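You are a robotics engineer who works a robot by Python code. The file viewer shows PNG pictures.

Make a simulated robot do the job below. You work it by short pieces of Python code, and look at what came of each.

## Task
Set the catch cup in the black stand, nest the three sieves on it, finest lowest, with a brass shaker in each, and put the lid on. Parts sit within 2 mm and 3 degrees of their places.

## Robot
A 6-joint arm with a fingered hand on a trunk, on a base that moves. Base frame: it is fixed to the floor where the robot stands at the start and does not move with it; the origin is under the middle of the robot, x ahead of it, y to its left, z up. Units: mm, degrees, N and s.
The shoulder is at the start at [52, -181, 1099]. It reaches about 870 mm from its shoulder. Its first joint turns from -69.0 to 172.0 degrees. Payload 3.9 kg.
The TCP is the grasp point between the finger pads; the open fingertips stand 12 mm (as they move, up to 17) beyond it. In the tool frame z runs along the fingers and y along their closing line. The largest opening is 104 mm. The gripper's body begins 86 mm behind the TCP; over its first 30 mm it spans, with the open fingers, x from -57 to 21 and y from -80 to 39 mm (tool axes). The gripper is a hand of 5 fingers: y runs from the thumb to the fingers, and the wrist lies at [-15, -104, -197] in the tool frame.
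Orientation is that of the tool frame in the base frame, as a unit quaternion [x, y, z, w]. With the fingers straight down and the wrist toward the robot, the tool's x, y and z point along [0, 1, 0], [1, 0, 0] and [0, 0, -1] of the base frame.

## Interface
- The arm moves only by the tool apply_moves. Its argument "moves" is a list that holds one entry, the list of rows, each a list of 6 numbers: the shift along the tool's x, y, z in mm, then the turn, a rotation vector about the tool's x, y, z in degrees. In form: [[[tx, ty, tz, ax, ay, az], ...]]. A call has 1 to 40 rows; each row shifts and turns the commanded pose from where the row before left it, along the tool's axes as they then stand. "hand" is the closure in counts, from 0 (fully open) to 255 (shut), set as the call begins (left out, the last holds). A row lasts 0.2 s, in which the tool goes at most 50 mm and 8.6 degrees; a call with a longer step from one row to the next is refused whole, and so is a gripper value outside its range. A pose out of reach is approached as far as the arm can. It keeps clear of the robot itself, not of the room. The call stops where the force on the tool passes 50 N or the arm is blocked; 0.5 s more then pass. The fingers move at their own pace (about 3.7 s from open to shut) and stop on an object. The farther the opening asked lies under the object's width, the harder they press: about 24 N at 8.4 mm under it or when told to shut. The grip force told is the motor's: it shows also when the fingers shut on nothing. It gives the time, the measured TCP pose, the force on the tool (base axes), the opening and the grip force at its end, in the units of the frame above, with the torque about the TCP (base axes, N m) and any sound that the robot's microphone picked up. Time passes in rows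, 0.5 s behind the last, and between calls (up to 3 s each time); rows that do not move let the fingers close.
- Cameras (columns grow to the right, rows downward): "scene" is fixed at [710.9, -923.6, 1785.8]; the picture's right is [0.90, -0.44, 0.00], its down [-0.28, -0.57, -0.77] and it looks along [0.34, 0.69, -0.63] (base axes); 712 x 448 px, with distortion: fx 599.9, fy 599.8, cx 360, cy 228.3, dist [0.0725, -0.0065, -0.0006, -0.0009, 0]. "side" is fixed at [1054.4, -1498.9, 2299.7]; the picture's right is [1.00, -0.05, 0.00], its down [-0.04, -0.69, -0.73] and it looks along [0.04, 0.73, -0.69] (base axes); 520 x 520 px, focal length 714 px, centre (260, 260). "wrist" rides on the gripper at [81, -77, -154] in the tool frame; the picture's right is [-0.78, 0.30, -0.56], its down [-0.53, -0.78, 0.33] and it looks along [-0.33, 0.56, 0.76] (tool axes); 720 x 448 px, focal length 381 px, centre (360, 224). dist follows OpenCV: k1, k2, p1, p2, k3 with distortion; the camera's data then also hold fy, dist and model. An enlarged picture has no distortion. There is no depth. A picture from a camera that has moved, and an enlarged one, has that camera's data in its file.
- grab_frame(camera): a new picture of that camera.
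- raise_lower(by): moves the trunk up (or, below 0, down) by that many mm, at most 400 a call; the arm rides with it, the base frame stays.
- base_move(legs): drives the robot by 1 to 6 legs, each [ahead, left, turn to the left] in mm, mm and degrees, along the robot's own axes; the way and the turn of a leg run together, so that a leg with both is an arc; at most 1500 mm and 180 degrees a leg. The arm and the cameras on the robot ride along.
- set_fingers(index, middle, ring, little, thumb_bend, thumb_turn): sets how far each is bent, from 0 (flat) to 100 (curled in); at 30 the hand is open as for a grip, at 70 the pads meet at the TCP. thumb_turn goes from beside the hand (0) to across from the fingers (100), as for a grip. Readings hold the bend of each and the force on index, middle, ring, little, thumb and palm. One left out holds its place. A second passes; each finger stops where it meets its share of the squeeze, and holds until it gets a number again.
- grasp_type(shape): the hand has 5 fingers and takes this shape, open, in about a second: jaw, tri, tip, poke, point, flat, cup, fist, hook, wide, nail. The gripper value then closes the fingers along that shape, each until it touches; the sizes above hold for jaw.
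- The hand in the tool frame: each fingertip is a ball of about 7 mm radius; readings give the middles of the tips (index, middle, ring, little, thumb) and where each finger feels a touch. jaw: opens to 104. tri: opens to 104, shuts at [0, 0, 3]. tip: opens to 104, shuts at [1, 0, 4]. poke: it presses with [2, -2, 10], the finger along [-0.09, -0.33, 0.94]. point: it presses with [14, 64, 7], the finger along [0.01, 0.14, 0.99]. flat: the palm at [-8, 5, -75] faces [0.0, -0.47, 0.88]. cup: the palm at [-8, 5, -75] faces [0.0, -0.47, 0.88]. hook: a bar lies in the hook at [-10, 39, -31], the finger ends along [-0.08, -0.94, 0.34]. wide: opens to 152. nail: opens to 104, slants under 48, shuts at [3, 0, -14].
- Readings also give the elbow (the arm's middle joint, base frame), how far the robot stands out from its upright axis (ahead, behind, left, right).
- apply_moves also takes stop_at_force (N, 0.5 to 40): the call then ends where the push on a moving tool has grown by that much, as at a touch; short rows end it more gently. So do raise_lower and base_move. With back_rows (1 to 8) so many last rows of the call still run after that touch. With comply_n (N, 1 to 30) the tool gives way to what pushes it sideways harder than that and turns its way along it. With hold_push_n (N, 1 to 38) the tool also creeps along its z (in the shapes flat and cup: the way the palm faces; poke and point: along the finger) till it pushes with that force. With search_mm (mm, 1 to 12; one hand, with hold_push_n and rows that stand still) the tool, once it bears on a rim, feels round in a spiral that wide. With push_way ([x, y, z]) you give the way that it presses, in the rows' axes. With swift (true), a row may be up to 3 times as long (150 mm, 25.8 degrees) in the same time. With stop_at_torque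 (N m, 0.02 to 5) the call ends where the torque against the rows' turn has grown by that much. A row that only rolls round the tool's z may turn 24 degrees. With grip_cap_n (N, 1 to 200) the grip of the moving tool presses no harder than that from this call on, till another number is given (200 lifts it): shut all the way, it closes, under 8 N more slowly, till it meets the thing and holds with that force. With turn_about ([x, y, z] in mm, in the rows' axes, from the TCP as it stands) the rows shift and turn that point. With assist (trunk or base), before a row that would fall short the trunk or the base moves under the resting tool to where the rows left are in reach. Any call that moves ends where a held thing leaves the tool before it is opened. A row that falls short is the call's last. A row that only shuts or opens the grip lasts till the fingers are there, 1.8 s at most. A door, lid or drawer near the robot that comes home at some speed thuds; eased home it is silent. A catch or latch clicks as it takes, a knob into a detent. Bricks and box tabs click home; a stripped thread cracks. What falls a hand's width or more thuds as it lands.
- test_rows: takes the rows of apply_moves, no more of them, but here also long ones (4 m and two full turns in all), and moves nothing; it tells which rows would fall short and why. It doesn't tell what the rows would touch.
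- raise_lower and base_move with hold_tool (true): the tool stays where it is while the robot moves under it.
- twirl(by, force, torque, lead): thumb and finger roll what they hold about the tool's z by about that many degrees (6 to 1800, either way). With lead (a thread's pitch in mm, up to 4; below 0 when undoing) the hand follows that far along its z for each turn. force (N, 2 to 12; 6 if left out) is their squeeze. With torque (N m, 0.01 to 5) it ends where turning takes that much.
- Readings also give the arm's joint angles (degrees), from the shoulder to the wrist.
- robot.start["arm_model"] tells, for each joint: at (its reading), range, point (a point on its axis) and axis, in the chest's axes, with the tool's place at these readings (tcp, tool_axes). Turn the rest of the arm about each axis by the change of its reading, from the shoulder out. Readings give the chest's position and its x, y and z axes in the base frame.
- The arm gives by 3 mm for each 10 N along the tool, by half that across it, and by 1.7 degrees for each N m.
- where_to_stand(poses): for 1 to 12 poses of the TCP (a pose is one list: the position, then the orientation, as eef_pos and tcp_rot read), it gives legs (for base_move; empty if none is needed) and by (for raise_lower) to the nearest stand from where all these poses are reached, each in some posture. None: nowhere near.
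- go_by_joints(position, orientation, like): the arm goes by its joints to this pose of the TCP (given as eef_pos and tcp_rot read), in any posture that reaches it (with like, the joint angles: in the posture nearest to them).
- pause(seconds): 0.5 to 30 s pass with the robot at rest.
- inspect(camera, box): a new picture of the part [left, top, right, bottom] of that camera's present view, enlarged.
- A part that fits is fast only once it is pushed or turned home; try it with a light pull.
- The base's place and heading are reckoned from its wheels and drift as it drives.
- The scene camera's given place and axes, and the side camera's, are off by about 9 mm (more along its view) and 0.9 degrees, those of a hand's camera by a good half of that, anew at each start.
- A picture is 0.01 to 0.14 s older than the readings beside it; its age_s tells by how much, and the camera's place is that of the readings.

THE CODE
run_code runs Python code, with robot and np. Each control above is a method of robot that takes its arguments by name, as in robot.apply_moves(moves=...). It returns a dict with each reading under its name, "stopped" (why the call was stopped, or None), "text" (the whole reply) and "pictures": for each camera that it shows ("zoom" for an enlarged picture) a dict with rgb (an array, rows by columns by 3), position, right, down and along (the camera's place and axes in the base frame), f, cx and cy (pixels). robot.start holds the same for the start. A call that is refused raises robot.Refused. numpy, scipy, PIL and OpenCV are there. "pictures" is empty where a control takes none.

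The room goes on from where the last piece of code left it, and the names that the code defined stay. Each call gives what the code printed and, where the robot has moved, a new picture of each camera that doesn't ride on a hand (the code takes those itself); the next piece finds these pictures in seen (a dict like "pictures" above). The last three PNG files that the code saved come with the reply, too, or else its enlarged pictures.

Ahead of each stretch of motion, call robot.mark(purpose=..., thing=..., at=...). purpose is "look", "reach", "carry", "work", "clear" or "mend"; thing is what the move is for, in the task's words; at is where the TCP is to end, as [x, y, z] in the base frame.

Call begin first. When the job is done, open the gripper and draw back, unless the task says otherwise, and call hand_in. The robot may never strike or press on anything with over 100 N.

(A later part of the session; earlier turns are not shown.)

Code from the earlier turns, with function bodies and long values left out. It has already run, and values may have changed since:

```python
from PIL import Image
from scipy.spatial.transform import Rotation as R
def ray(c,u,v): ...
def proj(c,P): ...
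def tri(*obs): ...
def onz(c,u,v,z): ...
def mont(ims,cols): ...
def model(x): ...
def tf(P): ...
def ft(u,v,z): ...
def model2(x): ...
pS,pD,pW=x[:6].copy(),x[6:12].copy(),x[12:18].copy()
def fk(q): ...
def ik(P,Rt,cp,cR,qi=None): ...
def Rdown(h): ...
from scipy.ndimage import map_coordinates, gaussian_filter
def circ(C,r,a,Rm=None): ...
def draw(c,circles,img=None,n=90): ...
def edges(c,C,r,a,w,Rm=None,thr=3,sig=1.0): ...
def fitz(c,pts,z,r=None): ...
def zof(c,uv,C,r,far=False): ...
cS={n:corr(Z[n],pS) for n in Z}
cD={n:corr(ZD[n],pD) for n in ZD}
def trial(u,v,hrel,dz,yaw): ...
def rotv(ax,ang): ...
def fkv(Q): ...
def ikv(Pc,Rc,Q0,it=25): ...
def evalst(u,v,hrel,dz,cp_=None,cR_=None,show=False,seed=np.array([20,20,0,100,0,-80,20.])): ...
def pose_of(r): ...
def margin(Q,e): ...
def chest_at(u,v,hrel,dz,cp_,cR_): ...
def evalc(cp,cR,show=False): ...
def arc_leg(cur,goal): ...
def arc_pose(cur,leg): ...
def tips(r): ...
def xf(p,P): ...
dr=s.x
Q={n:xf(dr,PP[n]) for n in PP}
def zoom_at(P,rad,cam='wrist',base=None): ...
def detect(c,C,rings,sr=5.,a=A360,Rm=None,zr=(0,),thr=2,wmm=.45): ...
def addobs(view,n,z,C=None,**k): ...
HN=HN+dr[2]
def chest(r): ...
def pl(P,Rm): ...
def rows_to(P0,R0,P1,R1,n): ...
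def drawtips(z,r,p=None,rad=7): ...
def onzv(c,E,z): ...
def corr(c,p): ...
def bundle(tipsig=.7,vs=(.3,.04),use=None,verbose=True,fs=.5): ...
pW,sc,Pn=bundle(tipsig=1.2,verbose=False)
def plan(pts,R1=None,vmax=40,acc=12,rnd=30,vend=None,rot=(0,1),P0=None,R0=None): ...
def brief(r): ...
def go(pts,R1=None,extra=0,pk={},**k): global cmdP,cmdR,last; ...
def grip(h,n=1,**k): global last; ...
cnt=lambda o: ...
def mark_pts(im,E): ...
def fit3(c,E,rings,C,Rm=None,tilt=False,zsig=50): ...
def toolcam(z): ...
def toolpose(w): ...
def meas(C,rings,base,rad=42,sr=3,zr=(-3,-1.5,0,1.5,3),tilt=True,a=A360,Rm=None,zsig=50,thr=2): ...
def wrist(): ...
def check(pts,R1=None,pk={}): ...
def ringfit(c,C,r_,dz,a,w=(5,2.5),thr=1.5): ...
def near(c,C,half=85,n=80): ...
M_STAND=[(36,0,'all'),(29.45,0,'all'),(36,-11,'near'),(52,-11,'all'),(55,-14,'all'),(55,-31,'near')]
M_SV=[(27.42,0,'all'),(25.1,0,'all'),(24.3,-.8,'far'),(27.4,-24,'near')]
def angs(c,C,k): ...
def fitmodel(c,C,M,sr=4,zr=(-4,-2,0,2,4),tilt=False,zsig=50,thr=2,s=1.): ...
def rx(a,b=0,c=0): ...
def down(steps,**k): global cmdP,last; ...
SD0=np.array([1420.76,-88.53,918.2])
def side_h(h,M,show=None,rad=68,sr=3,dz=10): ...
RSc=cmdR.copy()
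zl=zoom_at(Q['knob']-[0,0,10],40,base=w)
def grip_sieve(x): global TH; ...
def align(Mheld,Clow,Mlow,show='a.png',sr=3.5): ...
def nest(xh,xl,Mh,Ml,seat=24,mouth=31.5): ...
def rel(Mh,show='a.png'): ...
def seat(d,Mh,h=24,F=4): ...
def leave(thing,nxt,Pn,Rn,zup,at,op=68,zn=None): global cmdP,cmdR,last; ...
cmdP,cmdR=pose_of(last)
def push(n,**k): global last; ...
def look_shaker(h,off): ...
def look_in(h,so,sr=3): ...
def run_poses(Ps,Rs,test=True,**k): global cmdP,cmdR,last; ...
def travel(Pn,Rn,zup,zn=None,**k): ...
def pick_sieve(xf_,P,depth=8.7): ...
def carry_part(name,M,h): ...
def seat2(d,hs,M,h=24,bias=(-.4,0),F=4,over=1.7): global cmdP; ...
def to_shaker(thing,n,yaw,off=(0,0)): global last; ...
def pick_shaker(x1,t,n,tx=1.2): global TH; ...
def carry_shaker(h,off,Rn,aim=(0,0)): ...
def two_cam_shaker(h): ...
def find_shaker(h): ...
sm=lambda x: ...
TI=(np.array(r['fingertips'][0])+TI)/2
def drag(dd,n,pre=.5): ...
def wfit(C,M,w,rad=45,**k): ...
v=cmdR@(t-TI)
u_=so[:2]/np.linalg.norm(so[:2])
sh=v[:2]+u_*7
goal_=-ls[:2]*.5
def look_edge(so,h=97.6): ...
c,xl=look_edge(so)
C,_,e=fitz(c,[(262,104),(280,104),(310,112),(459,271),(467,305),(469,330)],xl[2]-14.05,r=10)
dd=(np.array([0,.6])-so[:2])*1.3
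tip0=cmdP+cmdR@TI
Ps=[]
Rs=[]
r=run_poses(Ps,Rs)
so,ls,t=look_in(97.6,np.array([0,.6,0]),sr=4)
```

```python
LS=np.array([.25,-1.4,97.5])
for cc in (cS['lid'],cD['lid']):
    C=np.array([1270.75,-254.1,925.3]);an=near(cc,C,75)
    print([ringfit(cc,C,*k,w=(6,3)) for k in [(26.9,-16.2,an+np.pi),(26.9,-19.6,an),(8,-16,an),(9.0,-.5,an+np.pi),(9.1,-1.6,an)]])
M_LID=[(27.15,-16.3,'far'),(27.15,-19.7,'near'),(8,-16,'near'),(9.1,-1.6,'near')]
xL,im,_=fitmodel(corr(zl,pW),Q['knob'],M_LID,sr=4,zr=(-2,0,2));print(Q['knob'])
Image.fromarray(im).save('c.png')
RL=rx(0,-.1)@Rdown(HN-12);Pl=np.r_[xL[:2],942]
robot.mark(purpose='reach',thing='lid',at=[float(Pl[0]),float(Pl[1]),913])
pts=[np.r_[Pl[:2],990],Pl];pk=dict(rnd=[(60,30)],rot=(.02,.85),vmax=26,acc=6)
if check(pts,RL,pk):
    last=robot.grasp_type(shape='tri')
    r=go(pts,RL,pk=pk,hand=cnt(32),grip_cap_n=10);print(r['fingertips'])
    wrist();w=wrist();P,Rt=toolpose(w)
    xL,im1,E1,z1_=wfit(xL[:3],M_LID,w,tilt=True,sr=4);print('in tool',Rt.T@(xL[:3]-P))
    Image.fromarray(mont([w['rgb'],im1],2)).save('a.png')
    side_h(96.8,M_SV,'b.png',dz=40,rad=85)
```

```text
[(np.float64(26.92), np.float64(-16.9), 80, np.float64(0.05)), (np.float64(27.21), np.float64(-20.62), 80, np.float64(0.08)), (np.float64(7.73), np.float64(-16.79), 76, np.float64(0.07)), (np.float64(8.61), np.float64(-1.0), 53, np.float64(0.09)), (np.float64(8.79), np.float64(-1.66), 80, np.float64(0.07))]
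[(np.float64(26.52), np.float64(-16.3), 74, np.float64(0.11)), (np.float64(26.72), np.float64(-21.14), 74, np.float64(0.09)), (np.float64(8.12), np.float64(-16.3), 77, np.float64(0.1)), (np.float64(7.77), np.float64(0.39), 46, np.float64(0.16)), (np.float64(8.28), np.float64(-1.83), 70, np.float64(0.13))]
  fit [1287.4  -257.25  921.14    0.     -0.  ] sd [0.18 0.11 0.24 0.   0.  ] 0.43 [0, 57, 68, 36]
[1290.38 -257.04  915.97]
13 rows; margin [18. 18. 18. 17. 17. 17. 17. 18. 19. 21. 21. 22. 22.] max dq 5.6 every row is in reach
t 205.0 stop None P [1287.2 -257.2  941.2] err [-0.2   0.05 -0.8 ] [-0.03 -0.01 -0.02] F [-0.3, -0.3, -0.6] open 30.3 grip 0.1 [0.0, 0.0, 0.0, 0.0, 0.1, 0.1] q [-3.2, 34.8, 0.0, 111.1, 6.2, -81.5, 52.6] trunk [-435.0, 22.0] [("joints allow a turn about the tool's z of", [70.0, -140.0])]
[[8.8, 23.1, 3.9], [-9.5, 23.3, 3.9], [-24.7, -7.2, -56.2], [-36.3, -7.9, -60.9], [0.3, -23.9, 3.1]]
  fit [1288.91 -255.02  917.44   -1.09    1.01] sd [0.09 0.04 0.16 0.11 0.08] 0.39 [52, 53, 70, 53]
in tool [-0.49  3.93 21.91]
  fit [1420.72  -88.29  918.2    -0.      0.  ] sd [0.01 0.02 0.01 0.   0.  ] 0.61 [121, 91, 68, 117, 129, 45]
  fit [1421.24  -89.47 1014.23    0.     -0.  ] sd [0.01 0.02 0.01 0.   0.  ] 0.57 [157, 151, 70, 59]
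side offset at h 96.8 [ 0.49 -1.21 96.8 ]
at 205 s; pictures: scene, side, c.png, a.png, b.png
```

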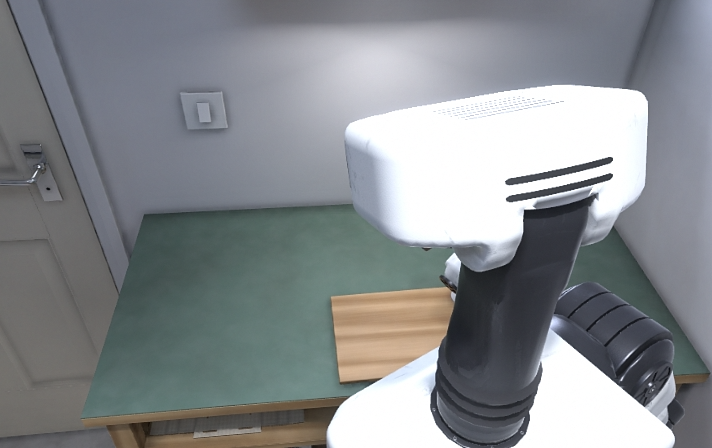

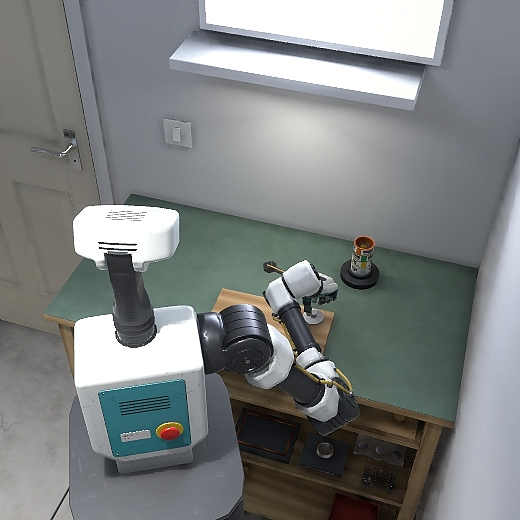

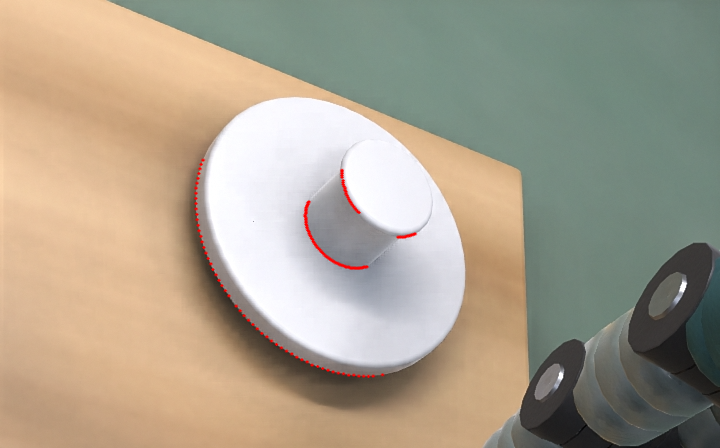

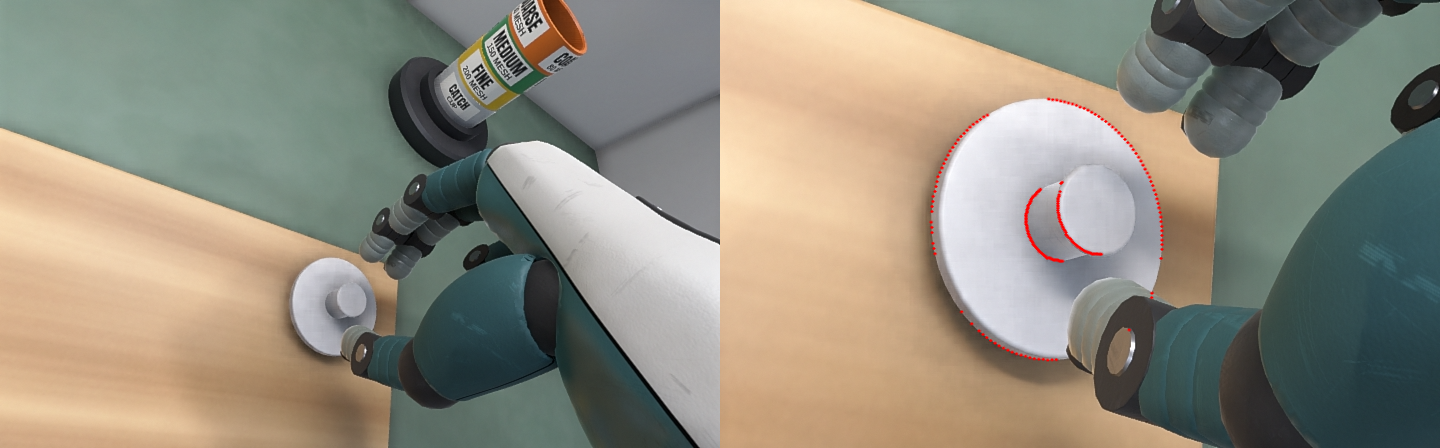

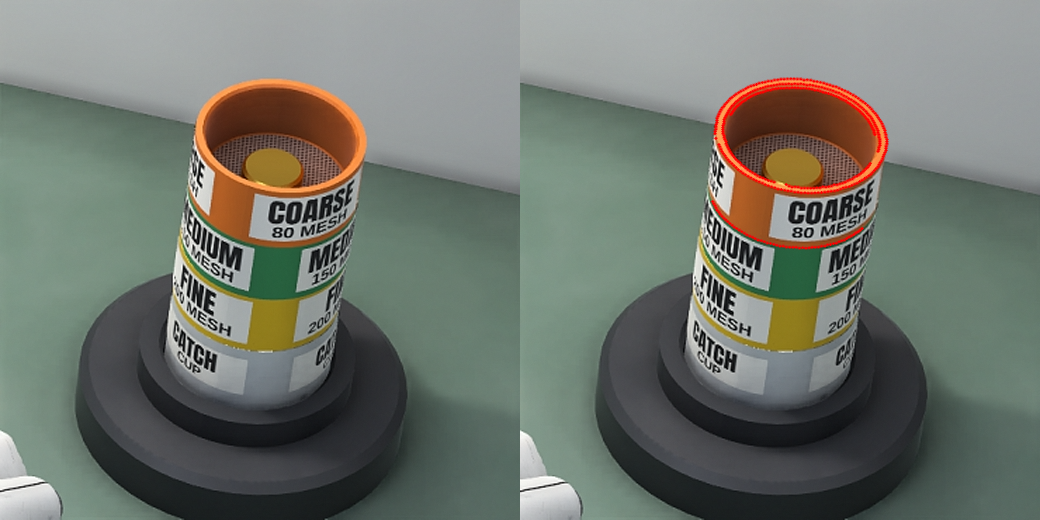

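```python
M_LID=[(27.42,-16.75,'far'),(27.42,-20,'near'),(8,-16,'near')]
for cc in (cS['lid'],cD['lid']): fitmodel(cc,[1270.75,-254.1,924.8],M_LID,zr=(0,),zsig=.01,s=1/1.008,tilt=True,sr=1)
fitmodel(corr(zl,pW),[1290,-255,916],M_LID,sr=3,zr=(0,),tilt=True)
xL,im1,E1,z1_=wfit([1290,-254.5,915.5],M_LID,w,tilt=True,sr=3,zr=(0,));t=Rt.T@(xL[:3]-P);print('in tool',t)
Image.fromarray(im1).save('a.png')
if abs(xL[3:]).max()<.6 and abs(xL[2]-915)<2:
    dl=cmdR@(t-[0.2,1.0,-1.8])
    r=go([cmdP+dl*[1,1,.4],cmdP+dl],pk=dict(vmax=6,acc=3),stop_at_force=3)
    wrist();w=wrist();P,Rt=toolpose(w)
    xL,im1,E1,z1_=wfit(xL[:3],M_LID,w,tilt=True,sr=3,zr=(0,));t=Rt.T@(xL[:3]-P);print('in tool',t)
    Image.fromarray(im1).save('b.png')
```

```text
fit [1270.71 -254.39  924.8     0.25    0.03] sd [0.03 0.03 0.01 0.07 0.08] 0.43 [70, 70, 67]
  fit [1270.51 -254.2   924.8     0.28    0.04] sd [0.03 0.02 0.01 0.06 0.1 ] 0.39 [70, 69, 70]
  fit [1290.76 -255.01  916.57    0.07   -0.2 ] sd [0.13 0.09 0.2  0.09 0.09] 0.36 [70, 70, 70]
  fit [1290.17 -255.09  914.83   -0.03   -0.12] sd [0.07 0.04 0.17 0.13 0.14] 0.35 [60, 70, 62]
in tool [-1.57  4.59 24.51]
t 206.8 stop None P [1290.3 -257.3  915.6] err [-0.64 -1.99 -0.09] [-0.07 -0.12 -0.02] F [0.1, -0.5, 0.3] open 30.3 grip 0.0 [0.0, 0.1, 0.1, 0.1, 0.0, 0.1] q [-3.6, 32.5, 0.0, 107.1, 4.1, -77.1, 51.6] trunk [-435.0, 22.0] [("joints allow a turn about the tool's z of", [80.0, -140.0])]
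  fit [1289.48 -254.19  915.05   -0.11   -0.01] sd [0.09 0.05 0.19 0.15 0.15] 0.38 [47, 61, 66]
in tool [ 0.15  1.93 -1.78]
at 207 s; pictures: scene, side, a.png, b.png
```

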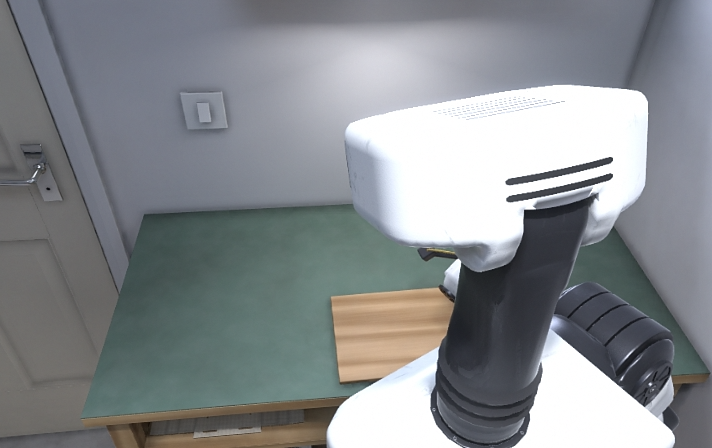

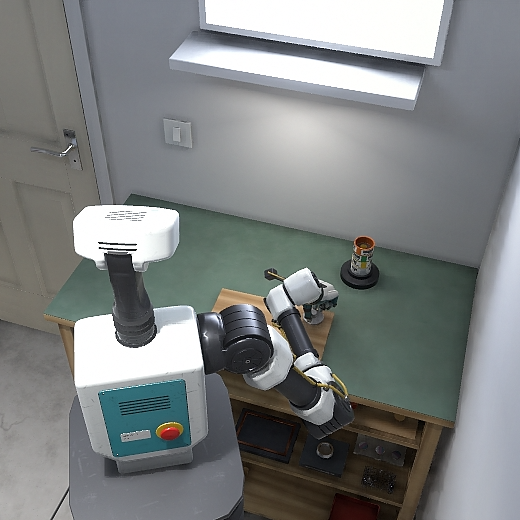

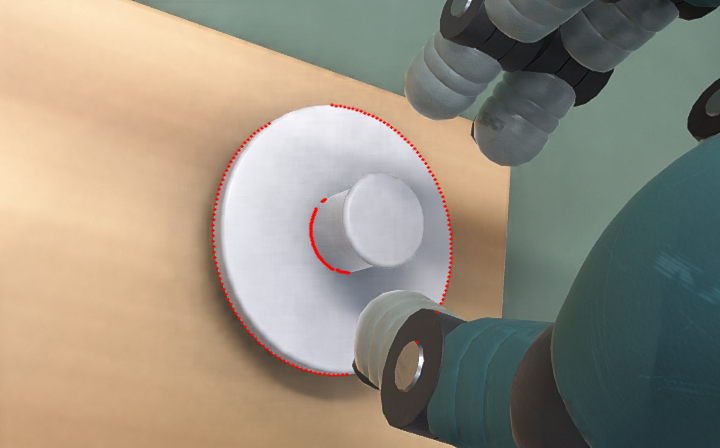

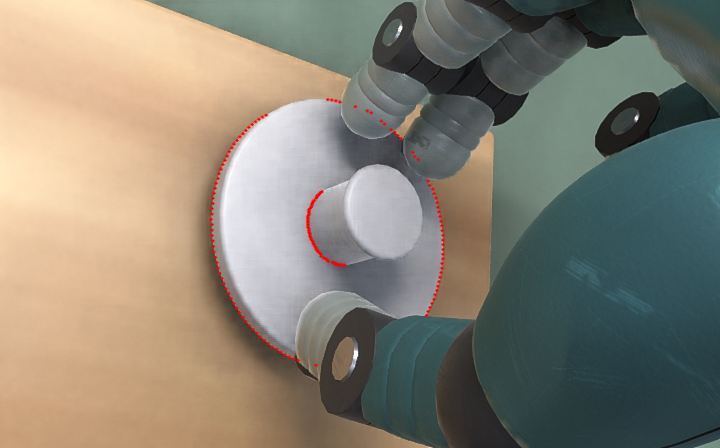

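```python
r=down([.6,0,0,0,0,0],hand=255,grip_cap_n=8);print(r['fingertips'])
wrist();w=wrist();P,Rt=toolpose(w)
xL,im1,E1,z1_=wfit(xL[:3],M_LID,w,tilt=True,sr=3,zr=(0,));TH=Rt.T@(xL[:3]-P);print('in tool',TH)
Image.fromarray(im1).save('c.png')
if 6<r['opening']<18 and min(r['finger forces'][0],r['finger forces'][1])>1 and abs(xL[3:]).max()<3:
    d,hs=carry_part('lid',M_LID,38)
    side_h(hs[2],M_LID,'b.png',dz=55,rad=95)
```

```text
t 210.4 stop None P [1290.2 -254.7  912.5] err [-0.74  0.61 -2.59] [-0.07 -0.12 -0.02] F [0.8, -0.7, 0.2] open 6.5 grip 8.0 [4.9, 2.9, 0.0, 0.0, 7.4, 0.0] q [-3.4, 32.4, 0.0, 106.7, 4.0, -76.9, 51.5] trunk [-435.0, 22.0] [('mean force', [-0.08, 0.02, 0.02]), ('touch', [[5.7, 4.9, 2.9], [-4.3, 5.8, 2.0], None, None, [0.0, -8.0, 2.1]]), ("joints allow a turn about the tool's z of", [80.0, -140.0])]
[[10.1, 7.9, 4.0], [-9.2, 10.1, 3.6], [-23.5, -4.5, -65.6], [-36.8, -5.4, -70.8], [-0.2, -13.9, 2.8]]
  fit [1289.59 -254.52  916.99   -2.26    0.24] sd [0.09 0.05 0.18 0.2  0.15] 0.34 [19, 70, 50]
in tool [-0.38  1.2  -3.67]
13 rows; margin [23. 22. 21. 20. 19. 18. 18. 19. 20. 20. 21. 21. 20.] max dq 9.0 every row is in reach
t 214.1 stop None P [1442.5  -95.5 1041.6] err [-0.19 -1.84 -1.83] [ 0.05  0.19 -0.21] F [0.6, -0.4, 0.6] open 7.1 grip 8.0 [6.1, 4.2, 0.1, 0.0, 8.2, 0.0] q [43.6, 38.2, 0.0, 58.7, 15.2, -71.6, 20.6] trunk [-435.0, 22.0] [('touch', [[5.9, 6.2, 3.4], [-5.4, 5.9, 2.6], None, None, [0.3, -7.8, 2.5]]), ("joints allow a turn about the tool's z of", [50.0, -40.0])]
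  fit [1442.73  -94.94 1046.5    -2.55    0.11] sd [0.08 0.05 0.18 0.2  0.15] 0.35 [22, 70, 42]
  fit [1442.83  -93.05  912.35   -0.14    0.13] sd [0.02 0.01 0.06 0.04 0.05] 0.43 [121, 110, 66, 123, 122, 61]
held-stand [ -0.1   -1.89 134.15  -2.41  -0.02] held-low [-0.35 -0.49 36.65] in tool [-0.57  1.22 -3.64]
  fit [1420.73  -88.63  918.2    -0.      0.  ] sd [0.01 0.02 0.01 0.   0.  ] 0.64 [120, 83, 65, 79, 118, 30]
  fit [1421.12  -91.79 1051.28   -0.     -0.  ] sd [0.04 0.03 0.01 0.   0.  ] 0.66 [26, 45, 47]
side offset at h 134.14962522334883 [  0.31  -3.19 134.15]
at 214 s; pictures: scene, side, c.png, a.png, b.png
```

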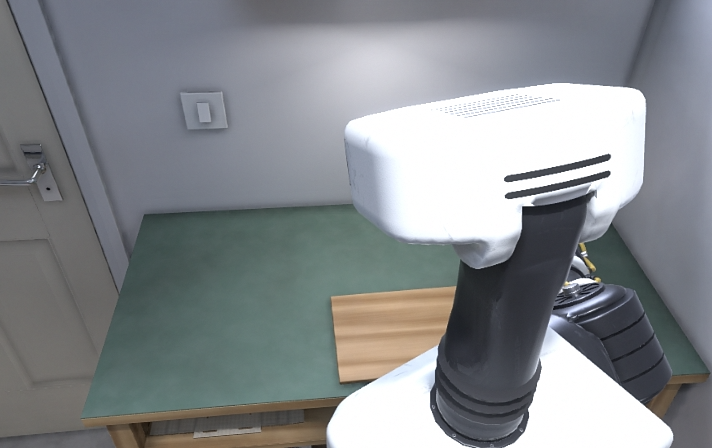

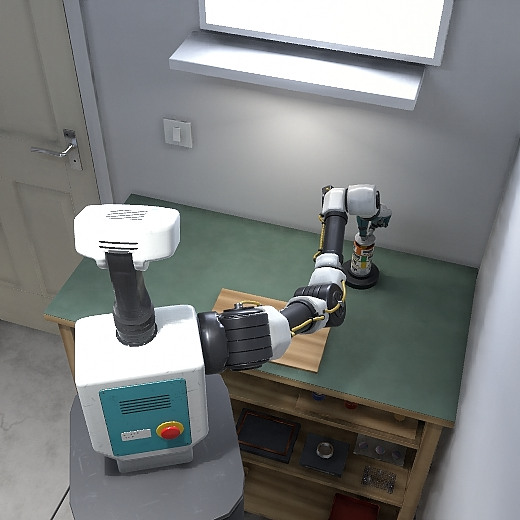

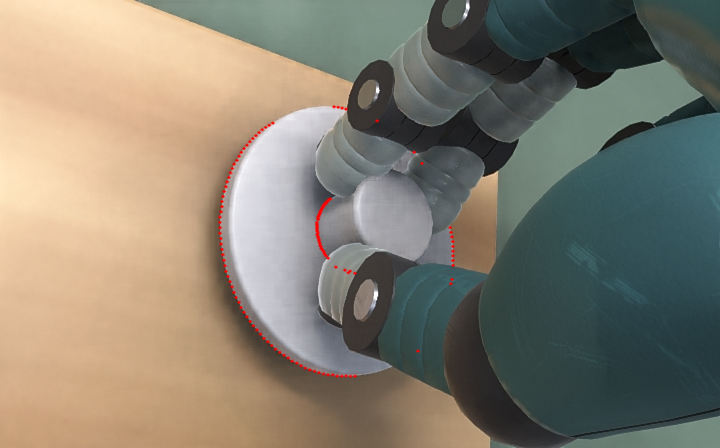

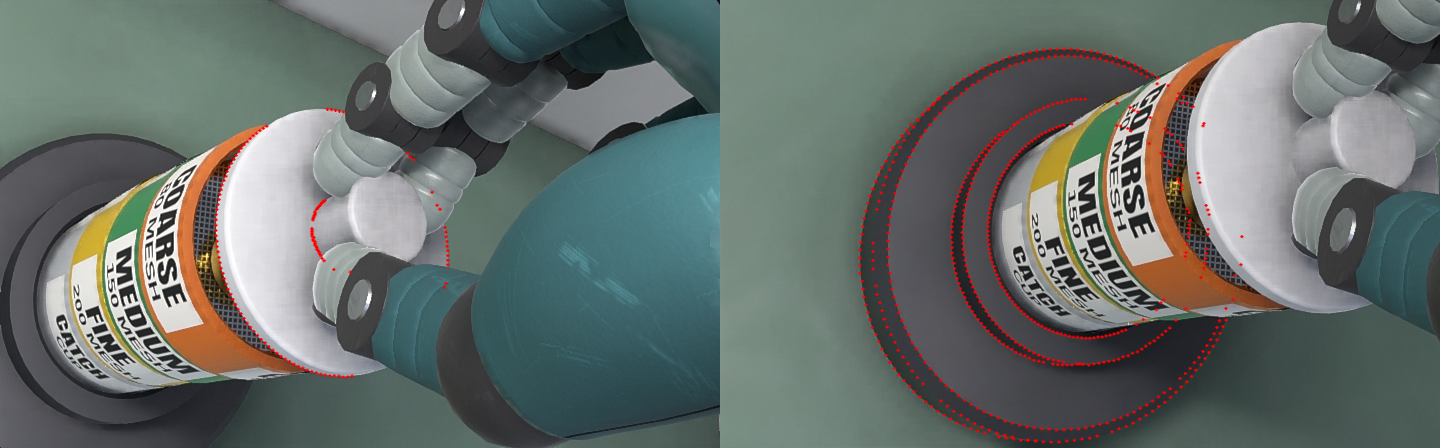

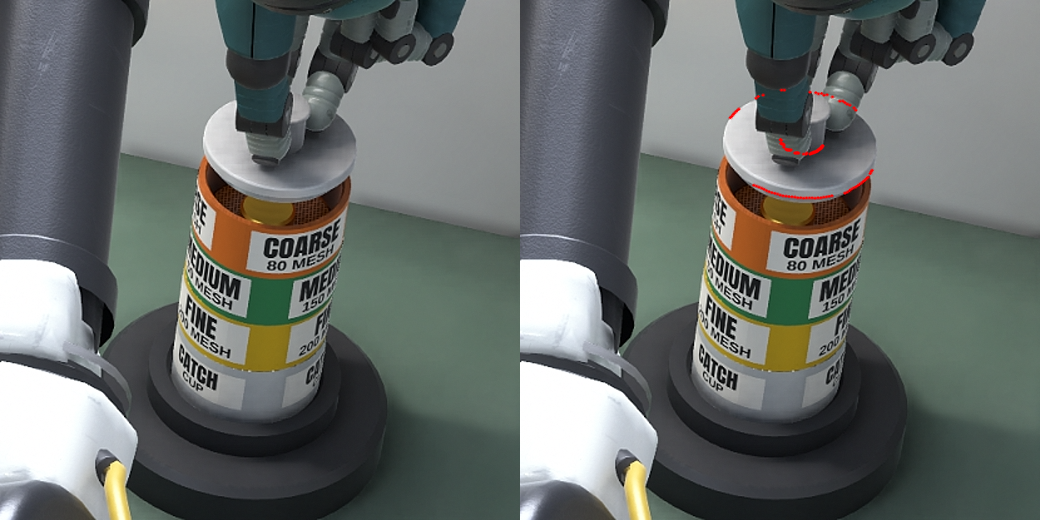

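```python
def side_lid(hs):
    zd=zoom_at(SD0+[0,0,100],42,cam='side');c=corr(zd,pD);Rz=R.from_euler('z',dr[2],degrees=True).as_matrix()
    y,im,_=fitmodel(c,SD0+Rz.T@(hs[:3]-[0,0,.6])/1.008,M_LID,zr=(0,),zsig=.01,s=1/1.008,sr=2.5,tilt=True,thr=1.2)
    print('side lid-stand',Rz@(y[:3]-SD0)*1.008,y[3:]);Image.fromarray(mont([zd['rgb'],im],2)).save('b.png')
side_lid(hs)
tilt=hs[3:5];ax=d+rx(*tilt)[:,2]*TH[2]
r=go([cmdP+[-ax[0],-ax[1]+.3,28.5-d[2]]],rx(*(-tilt))@cmdR,pk=dict(vmax=3,acc=2))
wrist();d,hs=rel(M_LID);side_lid(hs)
```

```text
fit [1420.88  -91.69 1050.69   -0.53    0.57] sd [0.04 0.04 0.01 0.11 0.11] 0.44 [30, 33, 43]
side lid-stand [  0.03  -3.19 133.55] [-0.53  0.57]
t 215.2 stop None P [1443.2  -94.7 1033.8] err [ 0.16 -1.98 -1.48] [-0.07  0.22 -0.2 ] F [-0.1, -0.1, 0.4] open 6.4 grip 8.0 [6.3, 4.1, 0.0, 0.0, 8.0, 0.1] q [40.6, 38.9, 0.0, 60.8, 16.6, -68.8, 22.6] trunk [-435.0, 22.0] [('touch', [[5.7, 5.6, 3.0], [-5.2, 7.3, 3.6], None, None, [0.2, -8.0, 1.7]]), ("joints allow a turn about the tool's z of", [60.0, -50.0])]
  fit [1443.71  -93.17 1037.18    0.56    1.88] sd [0.08 0.05 0.18 0.17 0.14] 0.38 [28, 70, 45]
  fit [1443.24  -90.72  911.17    0.11    0.08] sd [0.02 0.01 0.06 0.04 0.05] 0.43 [106, 111, 68, 123, 124, 62]
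held-stand [  0.47  -2.45 126.01   0.46   1.8 ] held-low [ 0.22 -1.05 28.51] in tool [-0.79  1.23 -3.57]
  fit [1421.59  -91.4  1042.61    0.49    2.01] sd [0.03 0.03 0.01 0.07 0.08] 0.41 [45, 64, 42]
side lid-stand [  0.76  -2.91 125.41] [0.49 2.01]
at 215 s; pictures: scene, side, a.png, b.png
```

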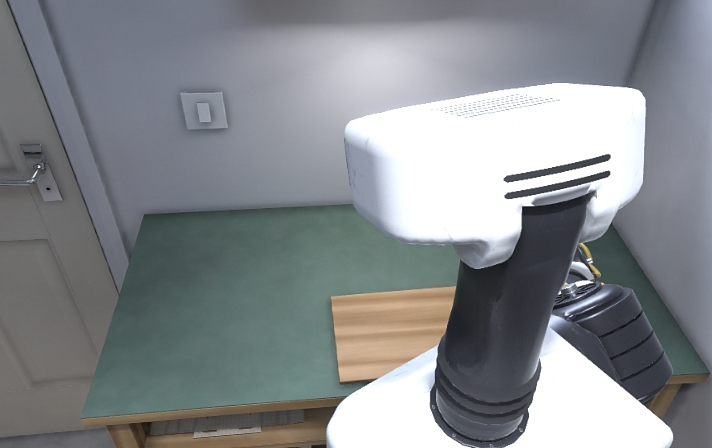

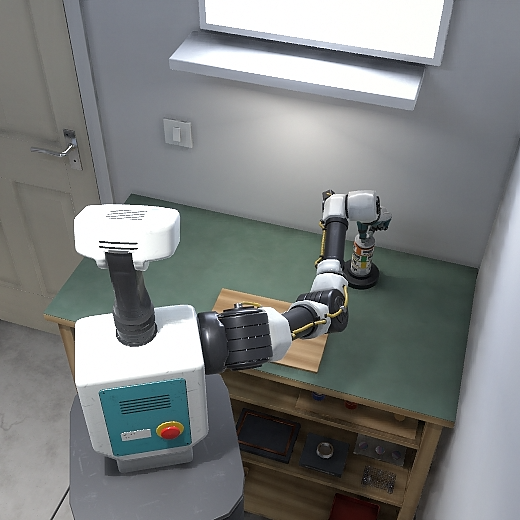

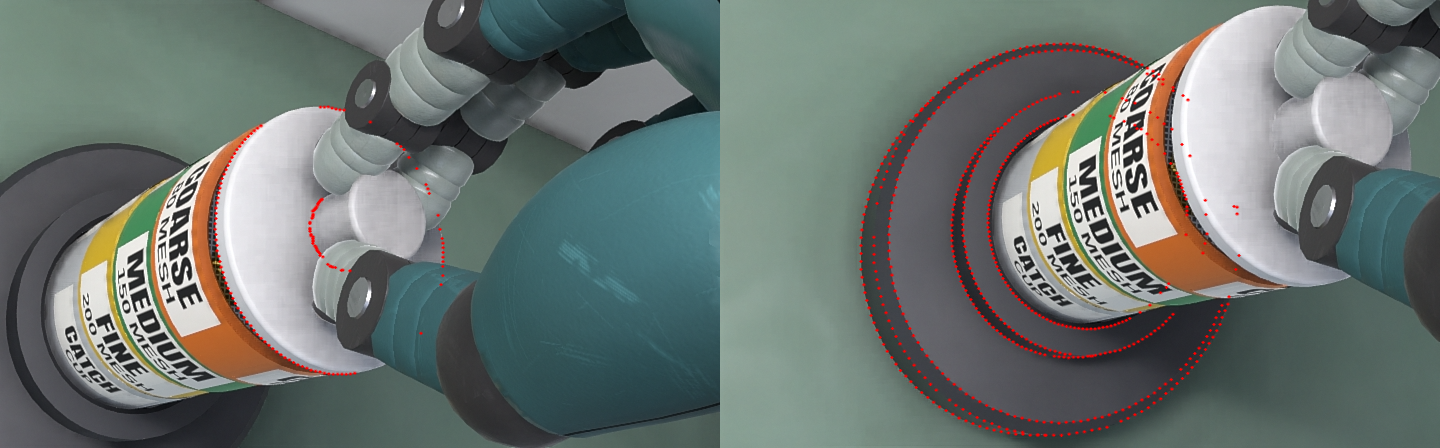

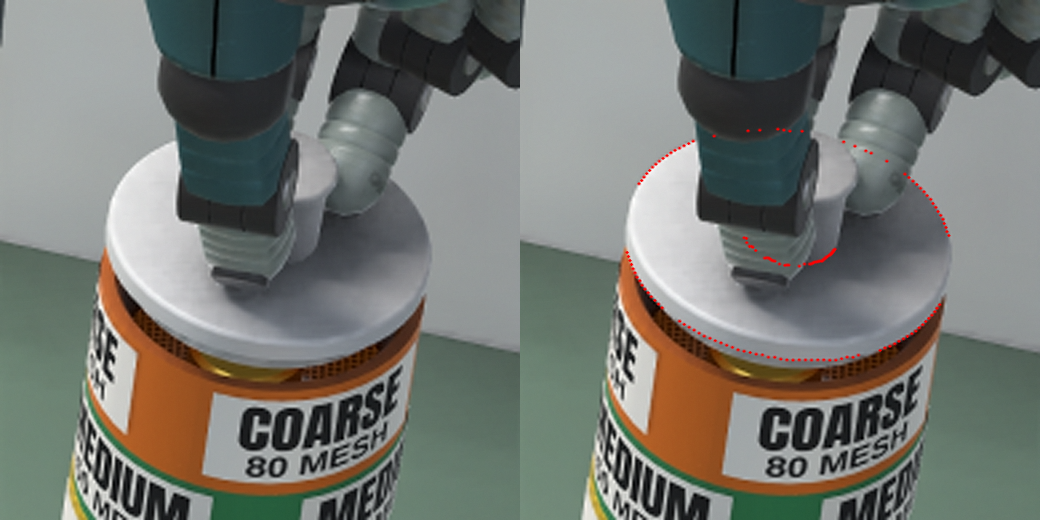

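```python
tilt=np.array([.47,1.9]);sh=np.array([-.2,1.4])
zs=np.cumsum([.4,.8,1.2,1.5,1.5,1.2]);fs=[.35,.8,1,1,1,1]
r=run_poses([cmdP+np.r_[sh*f,-z] for f,z in zip(fs,zs)],[rx(*(-tilt*f))@cmdR for f in fs],stop_at_force=2.5)
wrist();d,hs=rel(M_LID);side_lid(hs)
```

```text
every row is in reach
t 216.7 stop None P [1442.2  -92.1 1028. ] err [-0.64 -0.78 -0.68] [-0.07  0.11 -0.15] F [0.0, 0.9, -0.5] open 6.4 grip 8.3 [6.4, 4.1, 0.0, 0.0, 8.0, 0.0] q [40.7, 37.7, 0.0, 60.0, 13.7, -67.9, 22.3] trunk [-435.0, 22.0] [('touch', [[5.8, 5.8, 3.0], [-5.1, 6.7, 2.9], None, None, [0.1, -8.0, 1.8]]), ("joints allow a turn about the tool's z of", [50.0, -50.0])]
  fit [1442.49  -93.08 1030.48   -0.54   -0.12] sd [0.09 0.05 0.17 0.18 0.14] 0.35 [26, 70, 42]
  fit [1442.45  -92.78  909.82   -0.04    0.05] sd [0.02 0.01 0.06 0.04 0.04] 0.42 [109, 102, 65, 128, 115, 63]
held-stand [  0.03  -0.3  120.67  -0.5   -0.17] held-low [-0.22  1.1  23.17] in tool [-0.73  1.32 -3.55]
  fit [1421.23  -89.48 1037.31   -0.      0.06] sd [0.03 0.02 0.01 0.06 0.08] 0.36 [42, 70, 46]
side lid-stand [  0.44  -0.97 120.07] [-0.    0.06]
at 217 s; pictures: scene, side, a.png, b.png
```

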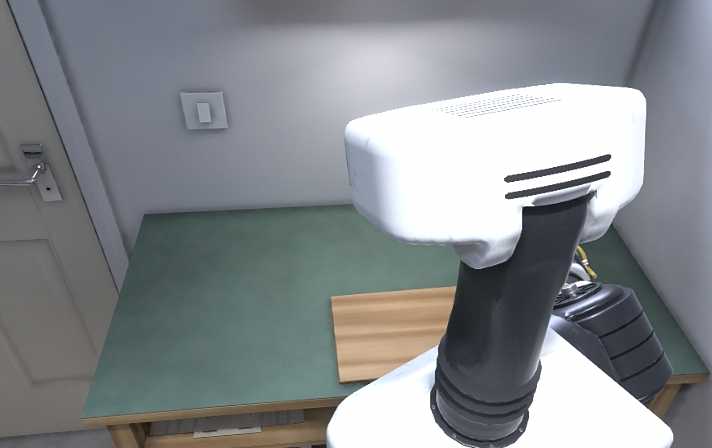

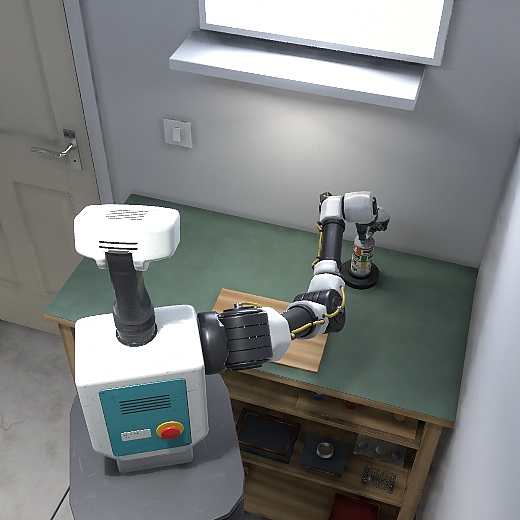

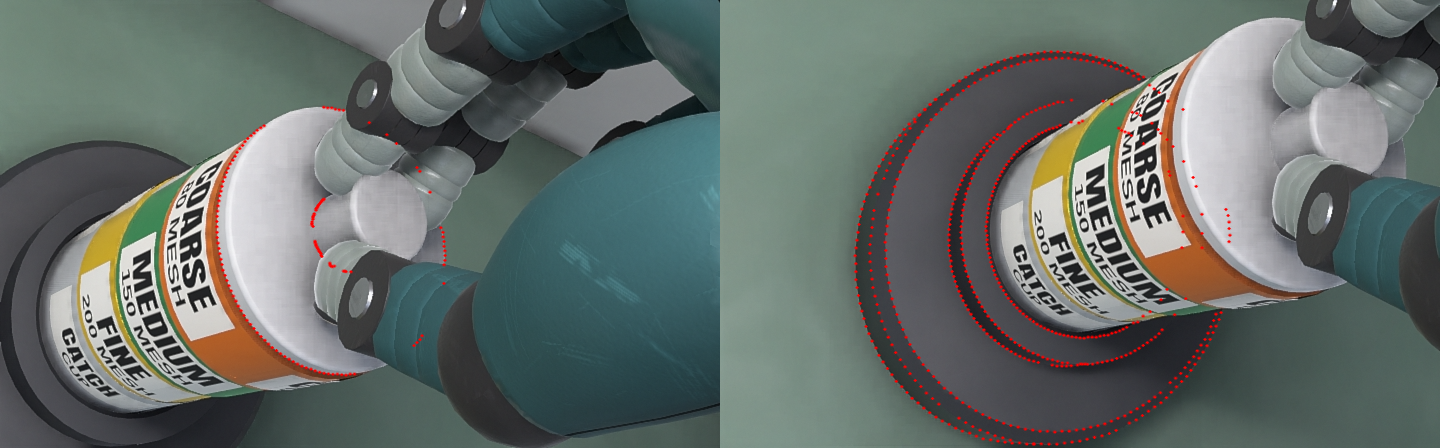

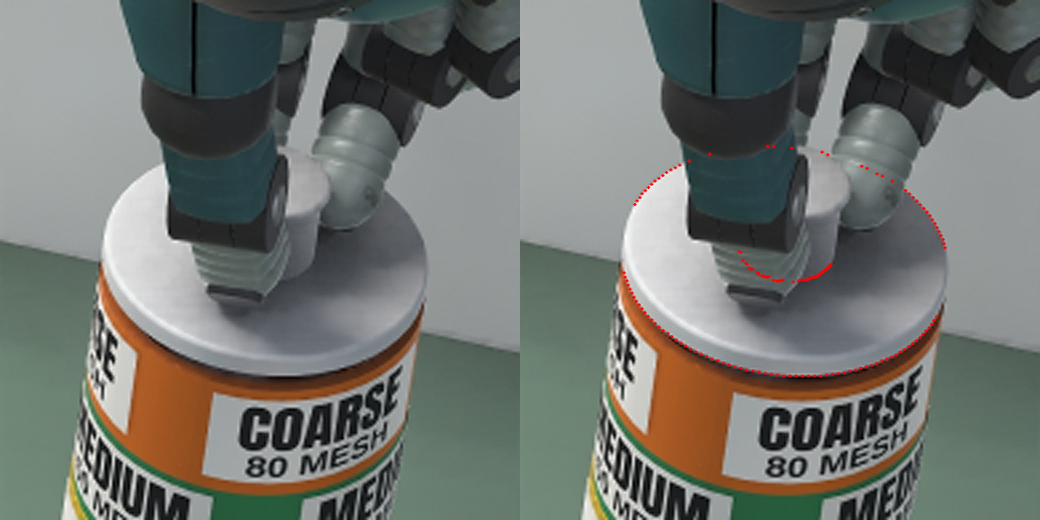

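```python
robot.mark(purpose='work',thing='lid',at=[float(cmdP[0]),float(cmdP[1]+1),float(cmdP[2]-4)])
r=down([np.array([0,.2,-.8]),np.array([.1,.4,-.5]),np.array([.1,.4,-.4]),.8,.8,.8,.8,.6,0,0],stop_at_force=6)
wrist();d,hs=rel(M_LID);side_lid(hs)
```

```text
t 218.9 stop None P [1443.2  -90.7 1025. ] err [ 0.16 -0.38  1.82] [ 0.07  0.19 -0.25] F [-0.6, 0.2, 3.4] open 7.3 grip 7.9 [6.0, 3.6, 0.0, 0.1, 8.9, 0.0] q [41.1, 37.5, 0.0, 58.7, 13.5, -66.8, 22.0] trunk [-435.0, 22.0] [('mean force', [-0.55, -0.18, 3.5]), ('touch', [[6.0, 5.3, 4.0], [-6.0, 5.4, 1.6], None, None, [-0.5, -7.7, 2.4]]), ("joints allow a turn about the tool's z of", [50.0, -50.0])]
  fit [1445.39  -91.68 1028.92   -0.27    0.14] sd [0.09 0.05 0.17 0.16 0.15] 0.39 [27, 68, 41]
  fit [1444.39  -92.47  911.21    0.07   -0.03] sd [0.02 0.01 0.06 0.04 0.04] 0.43 [112, 103, 68, 129, 120, 61]
held-stand [  1.     0.8  117.72  -0.34   0.16] held-low [ 0.75  2.2  20.22] in tool [-1.02  1.36 -4.18]
  fit [1422.09  -88.26 1034.39    0.26    0.07] sd [0.03 0.02 0.01 0.07 0.08] 0.36 [39, 70, 37]
side lid-stand [  1.35   0.24 117.12] [0.26 0.07]
at 219 s; pictures: scene, side, a.png, b.png
```

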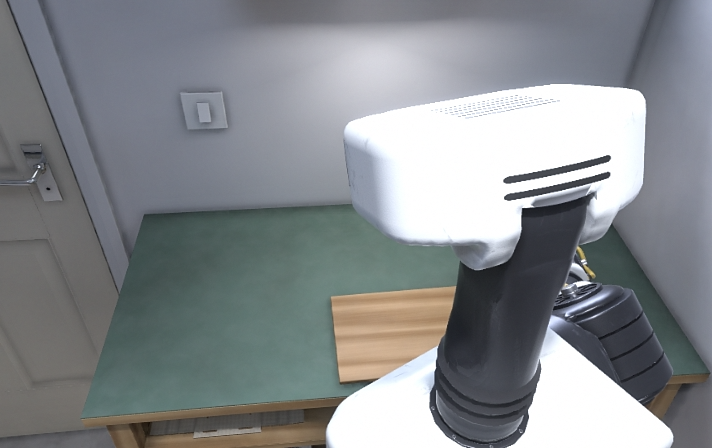

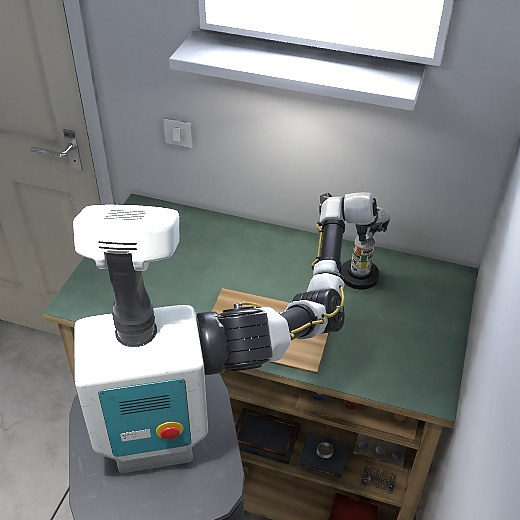

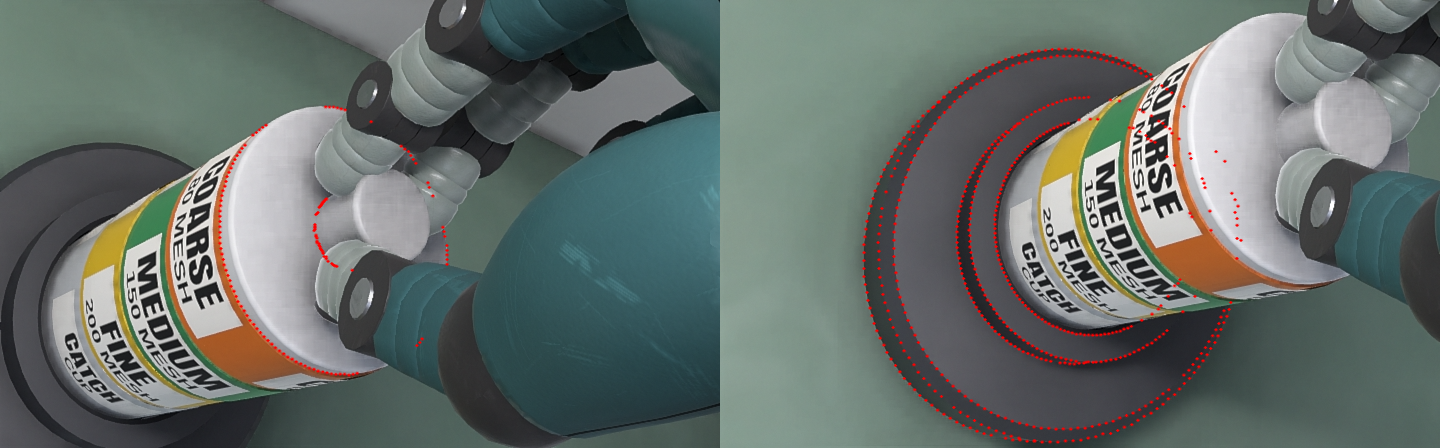

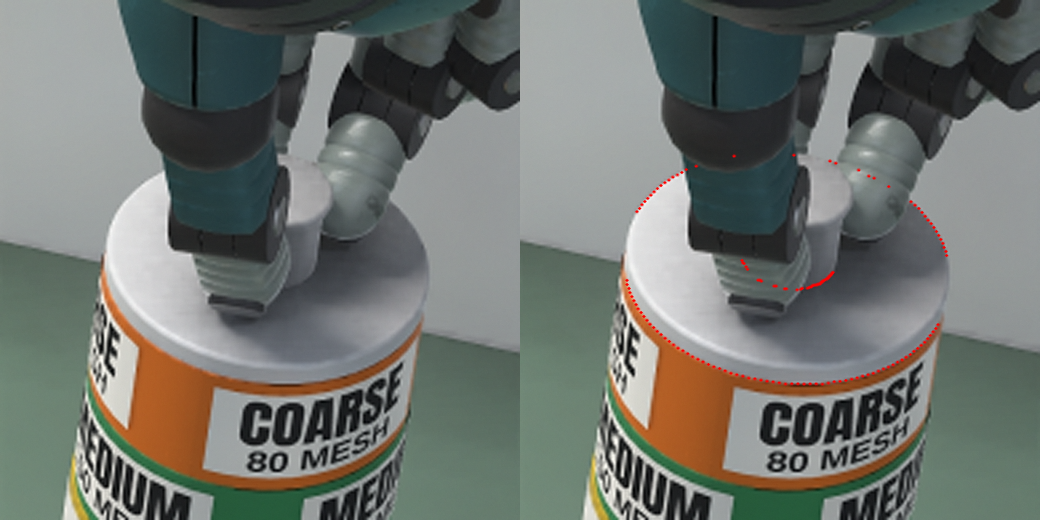

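```python
def outline(c,C,hs_,s=1.):
    im=gaussian_filter(c['rgb'].astype(float),(.8,.8,0));out=[];vis=c['rgb'].copy()
    d=(C-c['position'])[:2];Dn=np.linalg.norm(d);d=d/Dn;p=np.array([-d[1],d[0]]);r_=27.42*s;al=np.arcsin(r_/Dn)
    for lo,hi in hs_:
        res=[]
        for sg in (1,-1):
            nrm=sg*p*np.cos(al)-d*np.sin(al);ss=np.arange(3.2,-3.2,-.04);vals=[]
            for h in np.linspace(lo,hi,12):
                Pp=np.c_[C[:2]+np.outer(r_+ss,nrm),np.full(len(ss),C[2]+h*s)];uv=proj(c,Pp)
                pr=np.stack([map_coordinates(im[...,k],[uv[:,1],uv[:,0]],order=1) for k in range(3)],1)
                g=np.linalg.norm(pr[6:]-pr[:-6],axis=1);i=np.argmax(g>.45*g.max())
                while i+1<len(g) and g[i+1]>=g[i]: i+=1
                vals.append(ss[i+3]);mark_pts(vis,[uv[i+3:i+4]])
            res.append(np.median(vals))
        out.append(((res[0]-res[1])/2/np.cos(al)/s,(res[0]+res[1])/2))
    return p,np.array(out),vis
LAY=dict(cup=(3,12),fine=(28,46),medium=(52,70),coarse=(76,93))
def layers():
    wrist();w=wrist()
    xs,_,_,_=wfit([1443.5,-91.8,910.9],M_STAND,w,rad=65,sr=3.5,tilt=True)
    z=zoom_at(xs[:3]+[0,0,62],52,base=w);p1,o1,v1=outline(corr(z,pW),xs[:3],LAY.values())
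    zd=zoom_at(SD0+[0,0,50],68,cam='side');p2,o2,v2=outline(corr(zd,pD),SD0,LAY.values(),1/1.008)
    p2=R.from_euler('z',dr[2],degrees=True).apply(np.r_[p2,0])[:2]
    for n,a,b in zip(LAY,o1,o2): print(n,np.linalg.solve(np.array([p1,p2]),[a[0],b[0]]),'extra radius',round(a[1],2),round(b[1],2))
    Image.fromarray(v1).save('a.png');Image.fromarray(v2).save('b.png')
layers()
```

```text
fit [1444.42  -92.47  911.2     0.02    0.  ] sd [0.02 0.01 0.06 0.04 0.04] 0.42 [116, 99, 67, 128, 118, 59]
cup [0.76 0.14] extra radius 0.21 0.44
fine [0.34 0.33] extra radius 0.27 0.19
medium [1.15 0.05] extra radius 0.06 -0.1
coarse [1.18 0.2 ] extra radius 0.04 -0.07
at 219 s; pictures: a.png, b.png
```

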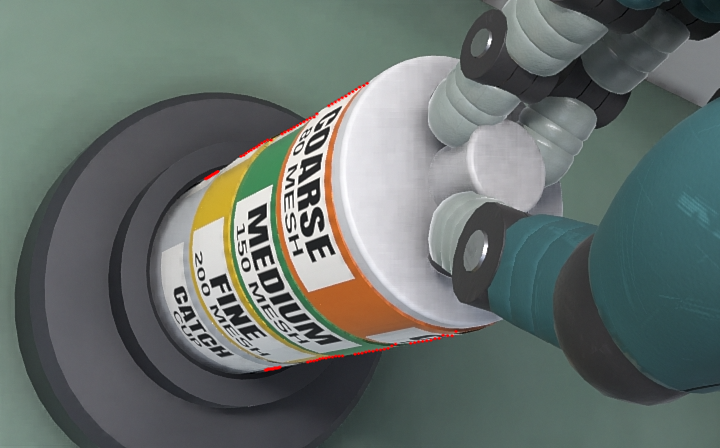

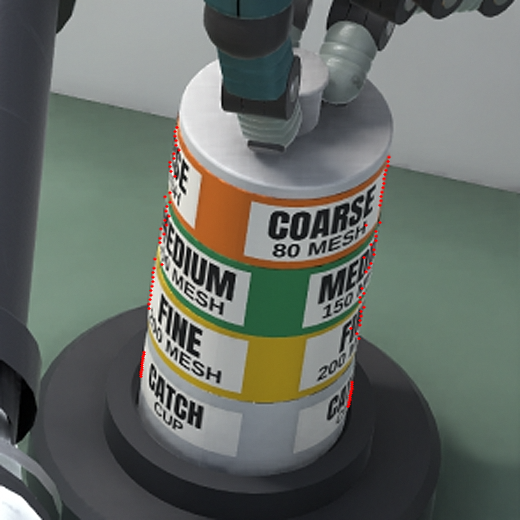

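```python
Pend=np.r_[cmdP[:2]-RSc[:2,1]*115,1085]
robot.mark(purpose='clear',thing='lid',at=[float(a) for a in Pend])
r=down([-.9,-.7,-.6,-.6],hand=cnt(34))
pts=[np.r_[cmdP[:2],1075],Pend];pk=dict(rnd=[(22,40)],vmax=22,acc=6)
if check(pts,RSc,pk): r=go(pts,RSc,pk=pk,hand=0)
wrist();w=wrist()
xs,_,_,_=wfit([1443.5,-91.8,910.9],M_STAND,w,rad=65,sr=3.5,tilt=True)
xL,im1,_,_=wfit(xs[:3]+[1,.5,117.6],M_LID,w,tilt=True,sr=3,zr=(0,));print('lid-stand',xL-xs)
layers()
Image.fromarray(mont([w['rgb'],im1],2)).save('c.png')
side_lid(np.array([1,.5,117.5]))
```

```text
t 220.9 stop None P [1442.9  -92.2 1026.2] err [-0.14 -1.88  0.22] [-0.07  0.11 -0.15] F [1.1, 0.0, 2.1] open 35.2 grip 0.1 [0.0, 0.0, 0.0, 0.0, 2.1, 0.0] q [41.1, 37.5, 0.0, 58.8, 13.6, -67.2, 22.0] trunk [-435.0, 22.0] [('touch', [None, None, None, None, [4.1, -30.1, 12.2]]), ("joints allow a turn about the tool's z of", [50.0, -50.0])]
11 rows; margin [21. 21. 21. 20. 19. 18. 17. 16. 14. 14. 13.] max dq 7.9 every row is in reach
t 224.4 stop None P [1380.5 -186.2 1085. ] err [-0.28  0.8   0.  ] [ 0.18 -0.2  -0.36] F [0.1, -0.1, 0.5] open 97.7 grip 0.1 [0.1, 0.1, 0.0, 0.0, 0.0, 0.0] q [16.9, 53.3, 0.0, 100.9, 28.6, -86.9, 44.6] trunk [-435.0, 22.0] [("joints allow a turn about the tool's z of", [70.0, -110.0])]
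   (pose differs) [-0.1  0.   0. ]
  fit [1444.74  -92.46  910.46   -0.02   -0.05] sd [0.03 0.02 0.07 0.04 0.04] 0.46 [93, 96, 68, 115, 130, 66]
   (pose differs) [-0.3  0.   0.1]
  fit [1446.28  -91.04 1028.4    -0.13   -0.29] sd [0.18 0.11 0.24 0.11 0.09] 0.39 [49, 69, 67]
lid-stand [  1.54   1.42 117.94  -0.11  -0.24]
  fit [1444.64  -92.45  910.41    0.02   -0.05] sd [0.03 0.02 0.07 0.04 0.04] 0.47 [91, 103, 67, 121, 128, 65]
cup [ 0.43 -0.21] extra radius 0.33 0.45
fine [0.48 0.09] extra radius 0.18 0.07
medium [1.36 1.1 ] extra radius 0.02 -0.31
coarse [1.99 1.86] extra radius -0.11 0.02
  fit [1422.88  -86.91 1034.17    0.13    0.01] sd [0.03 0.03 0.01 0.08 0.09] 0.43 [33, 69, 41]
side lid-stand [  2.18   1.57 116.9 ] [0.13 0.01]
at 227 s; pictures: scene, side, a.png, c.png, b.png
```

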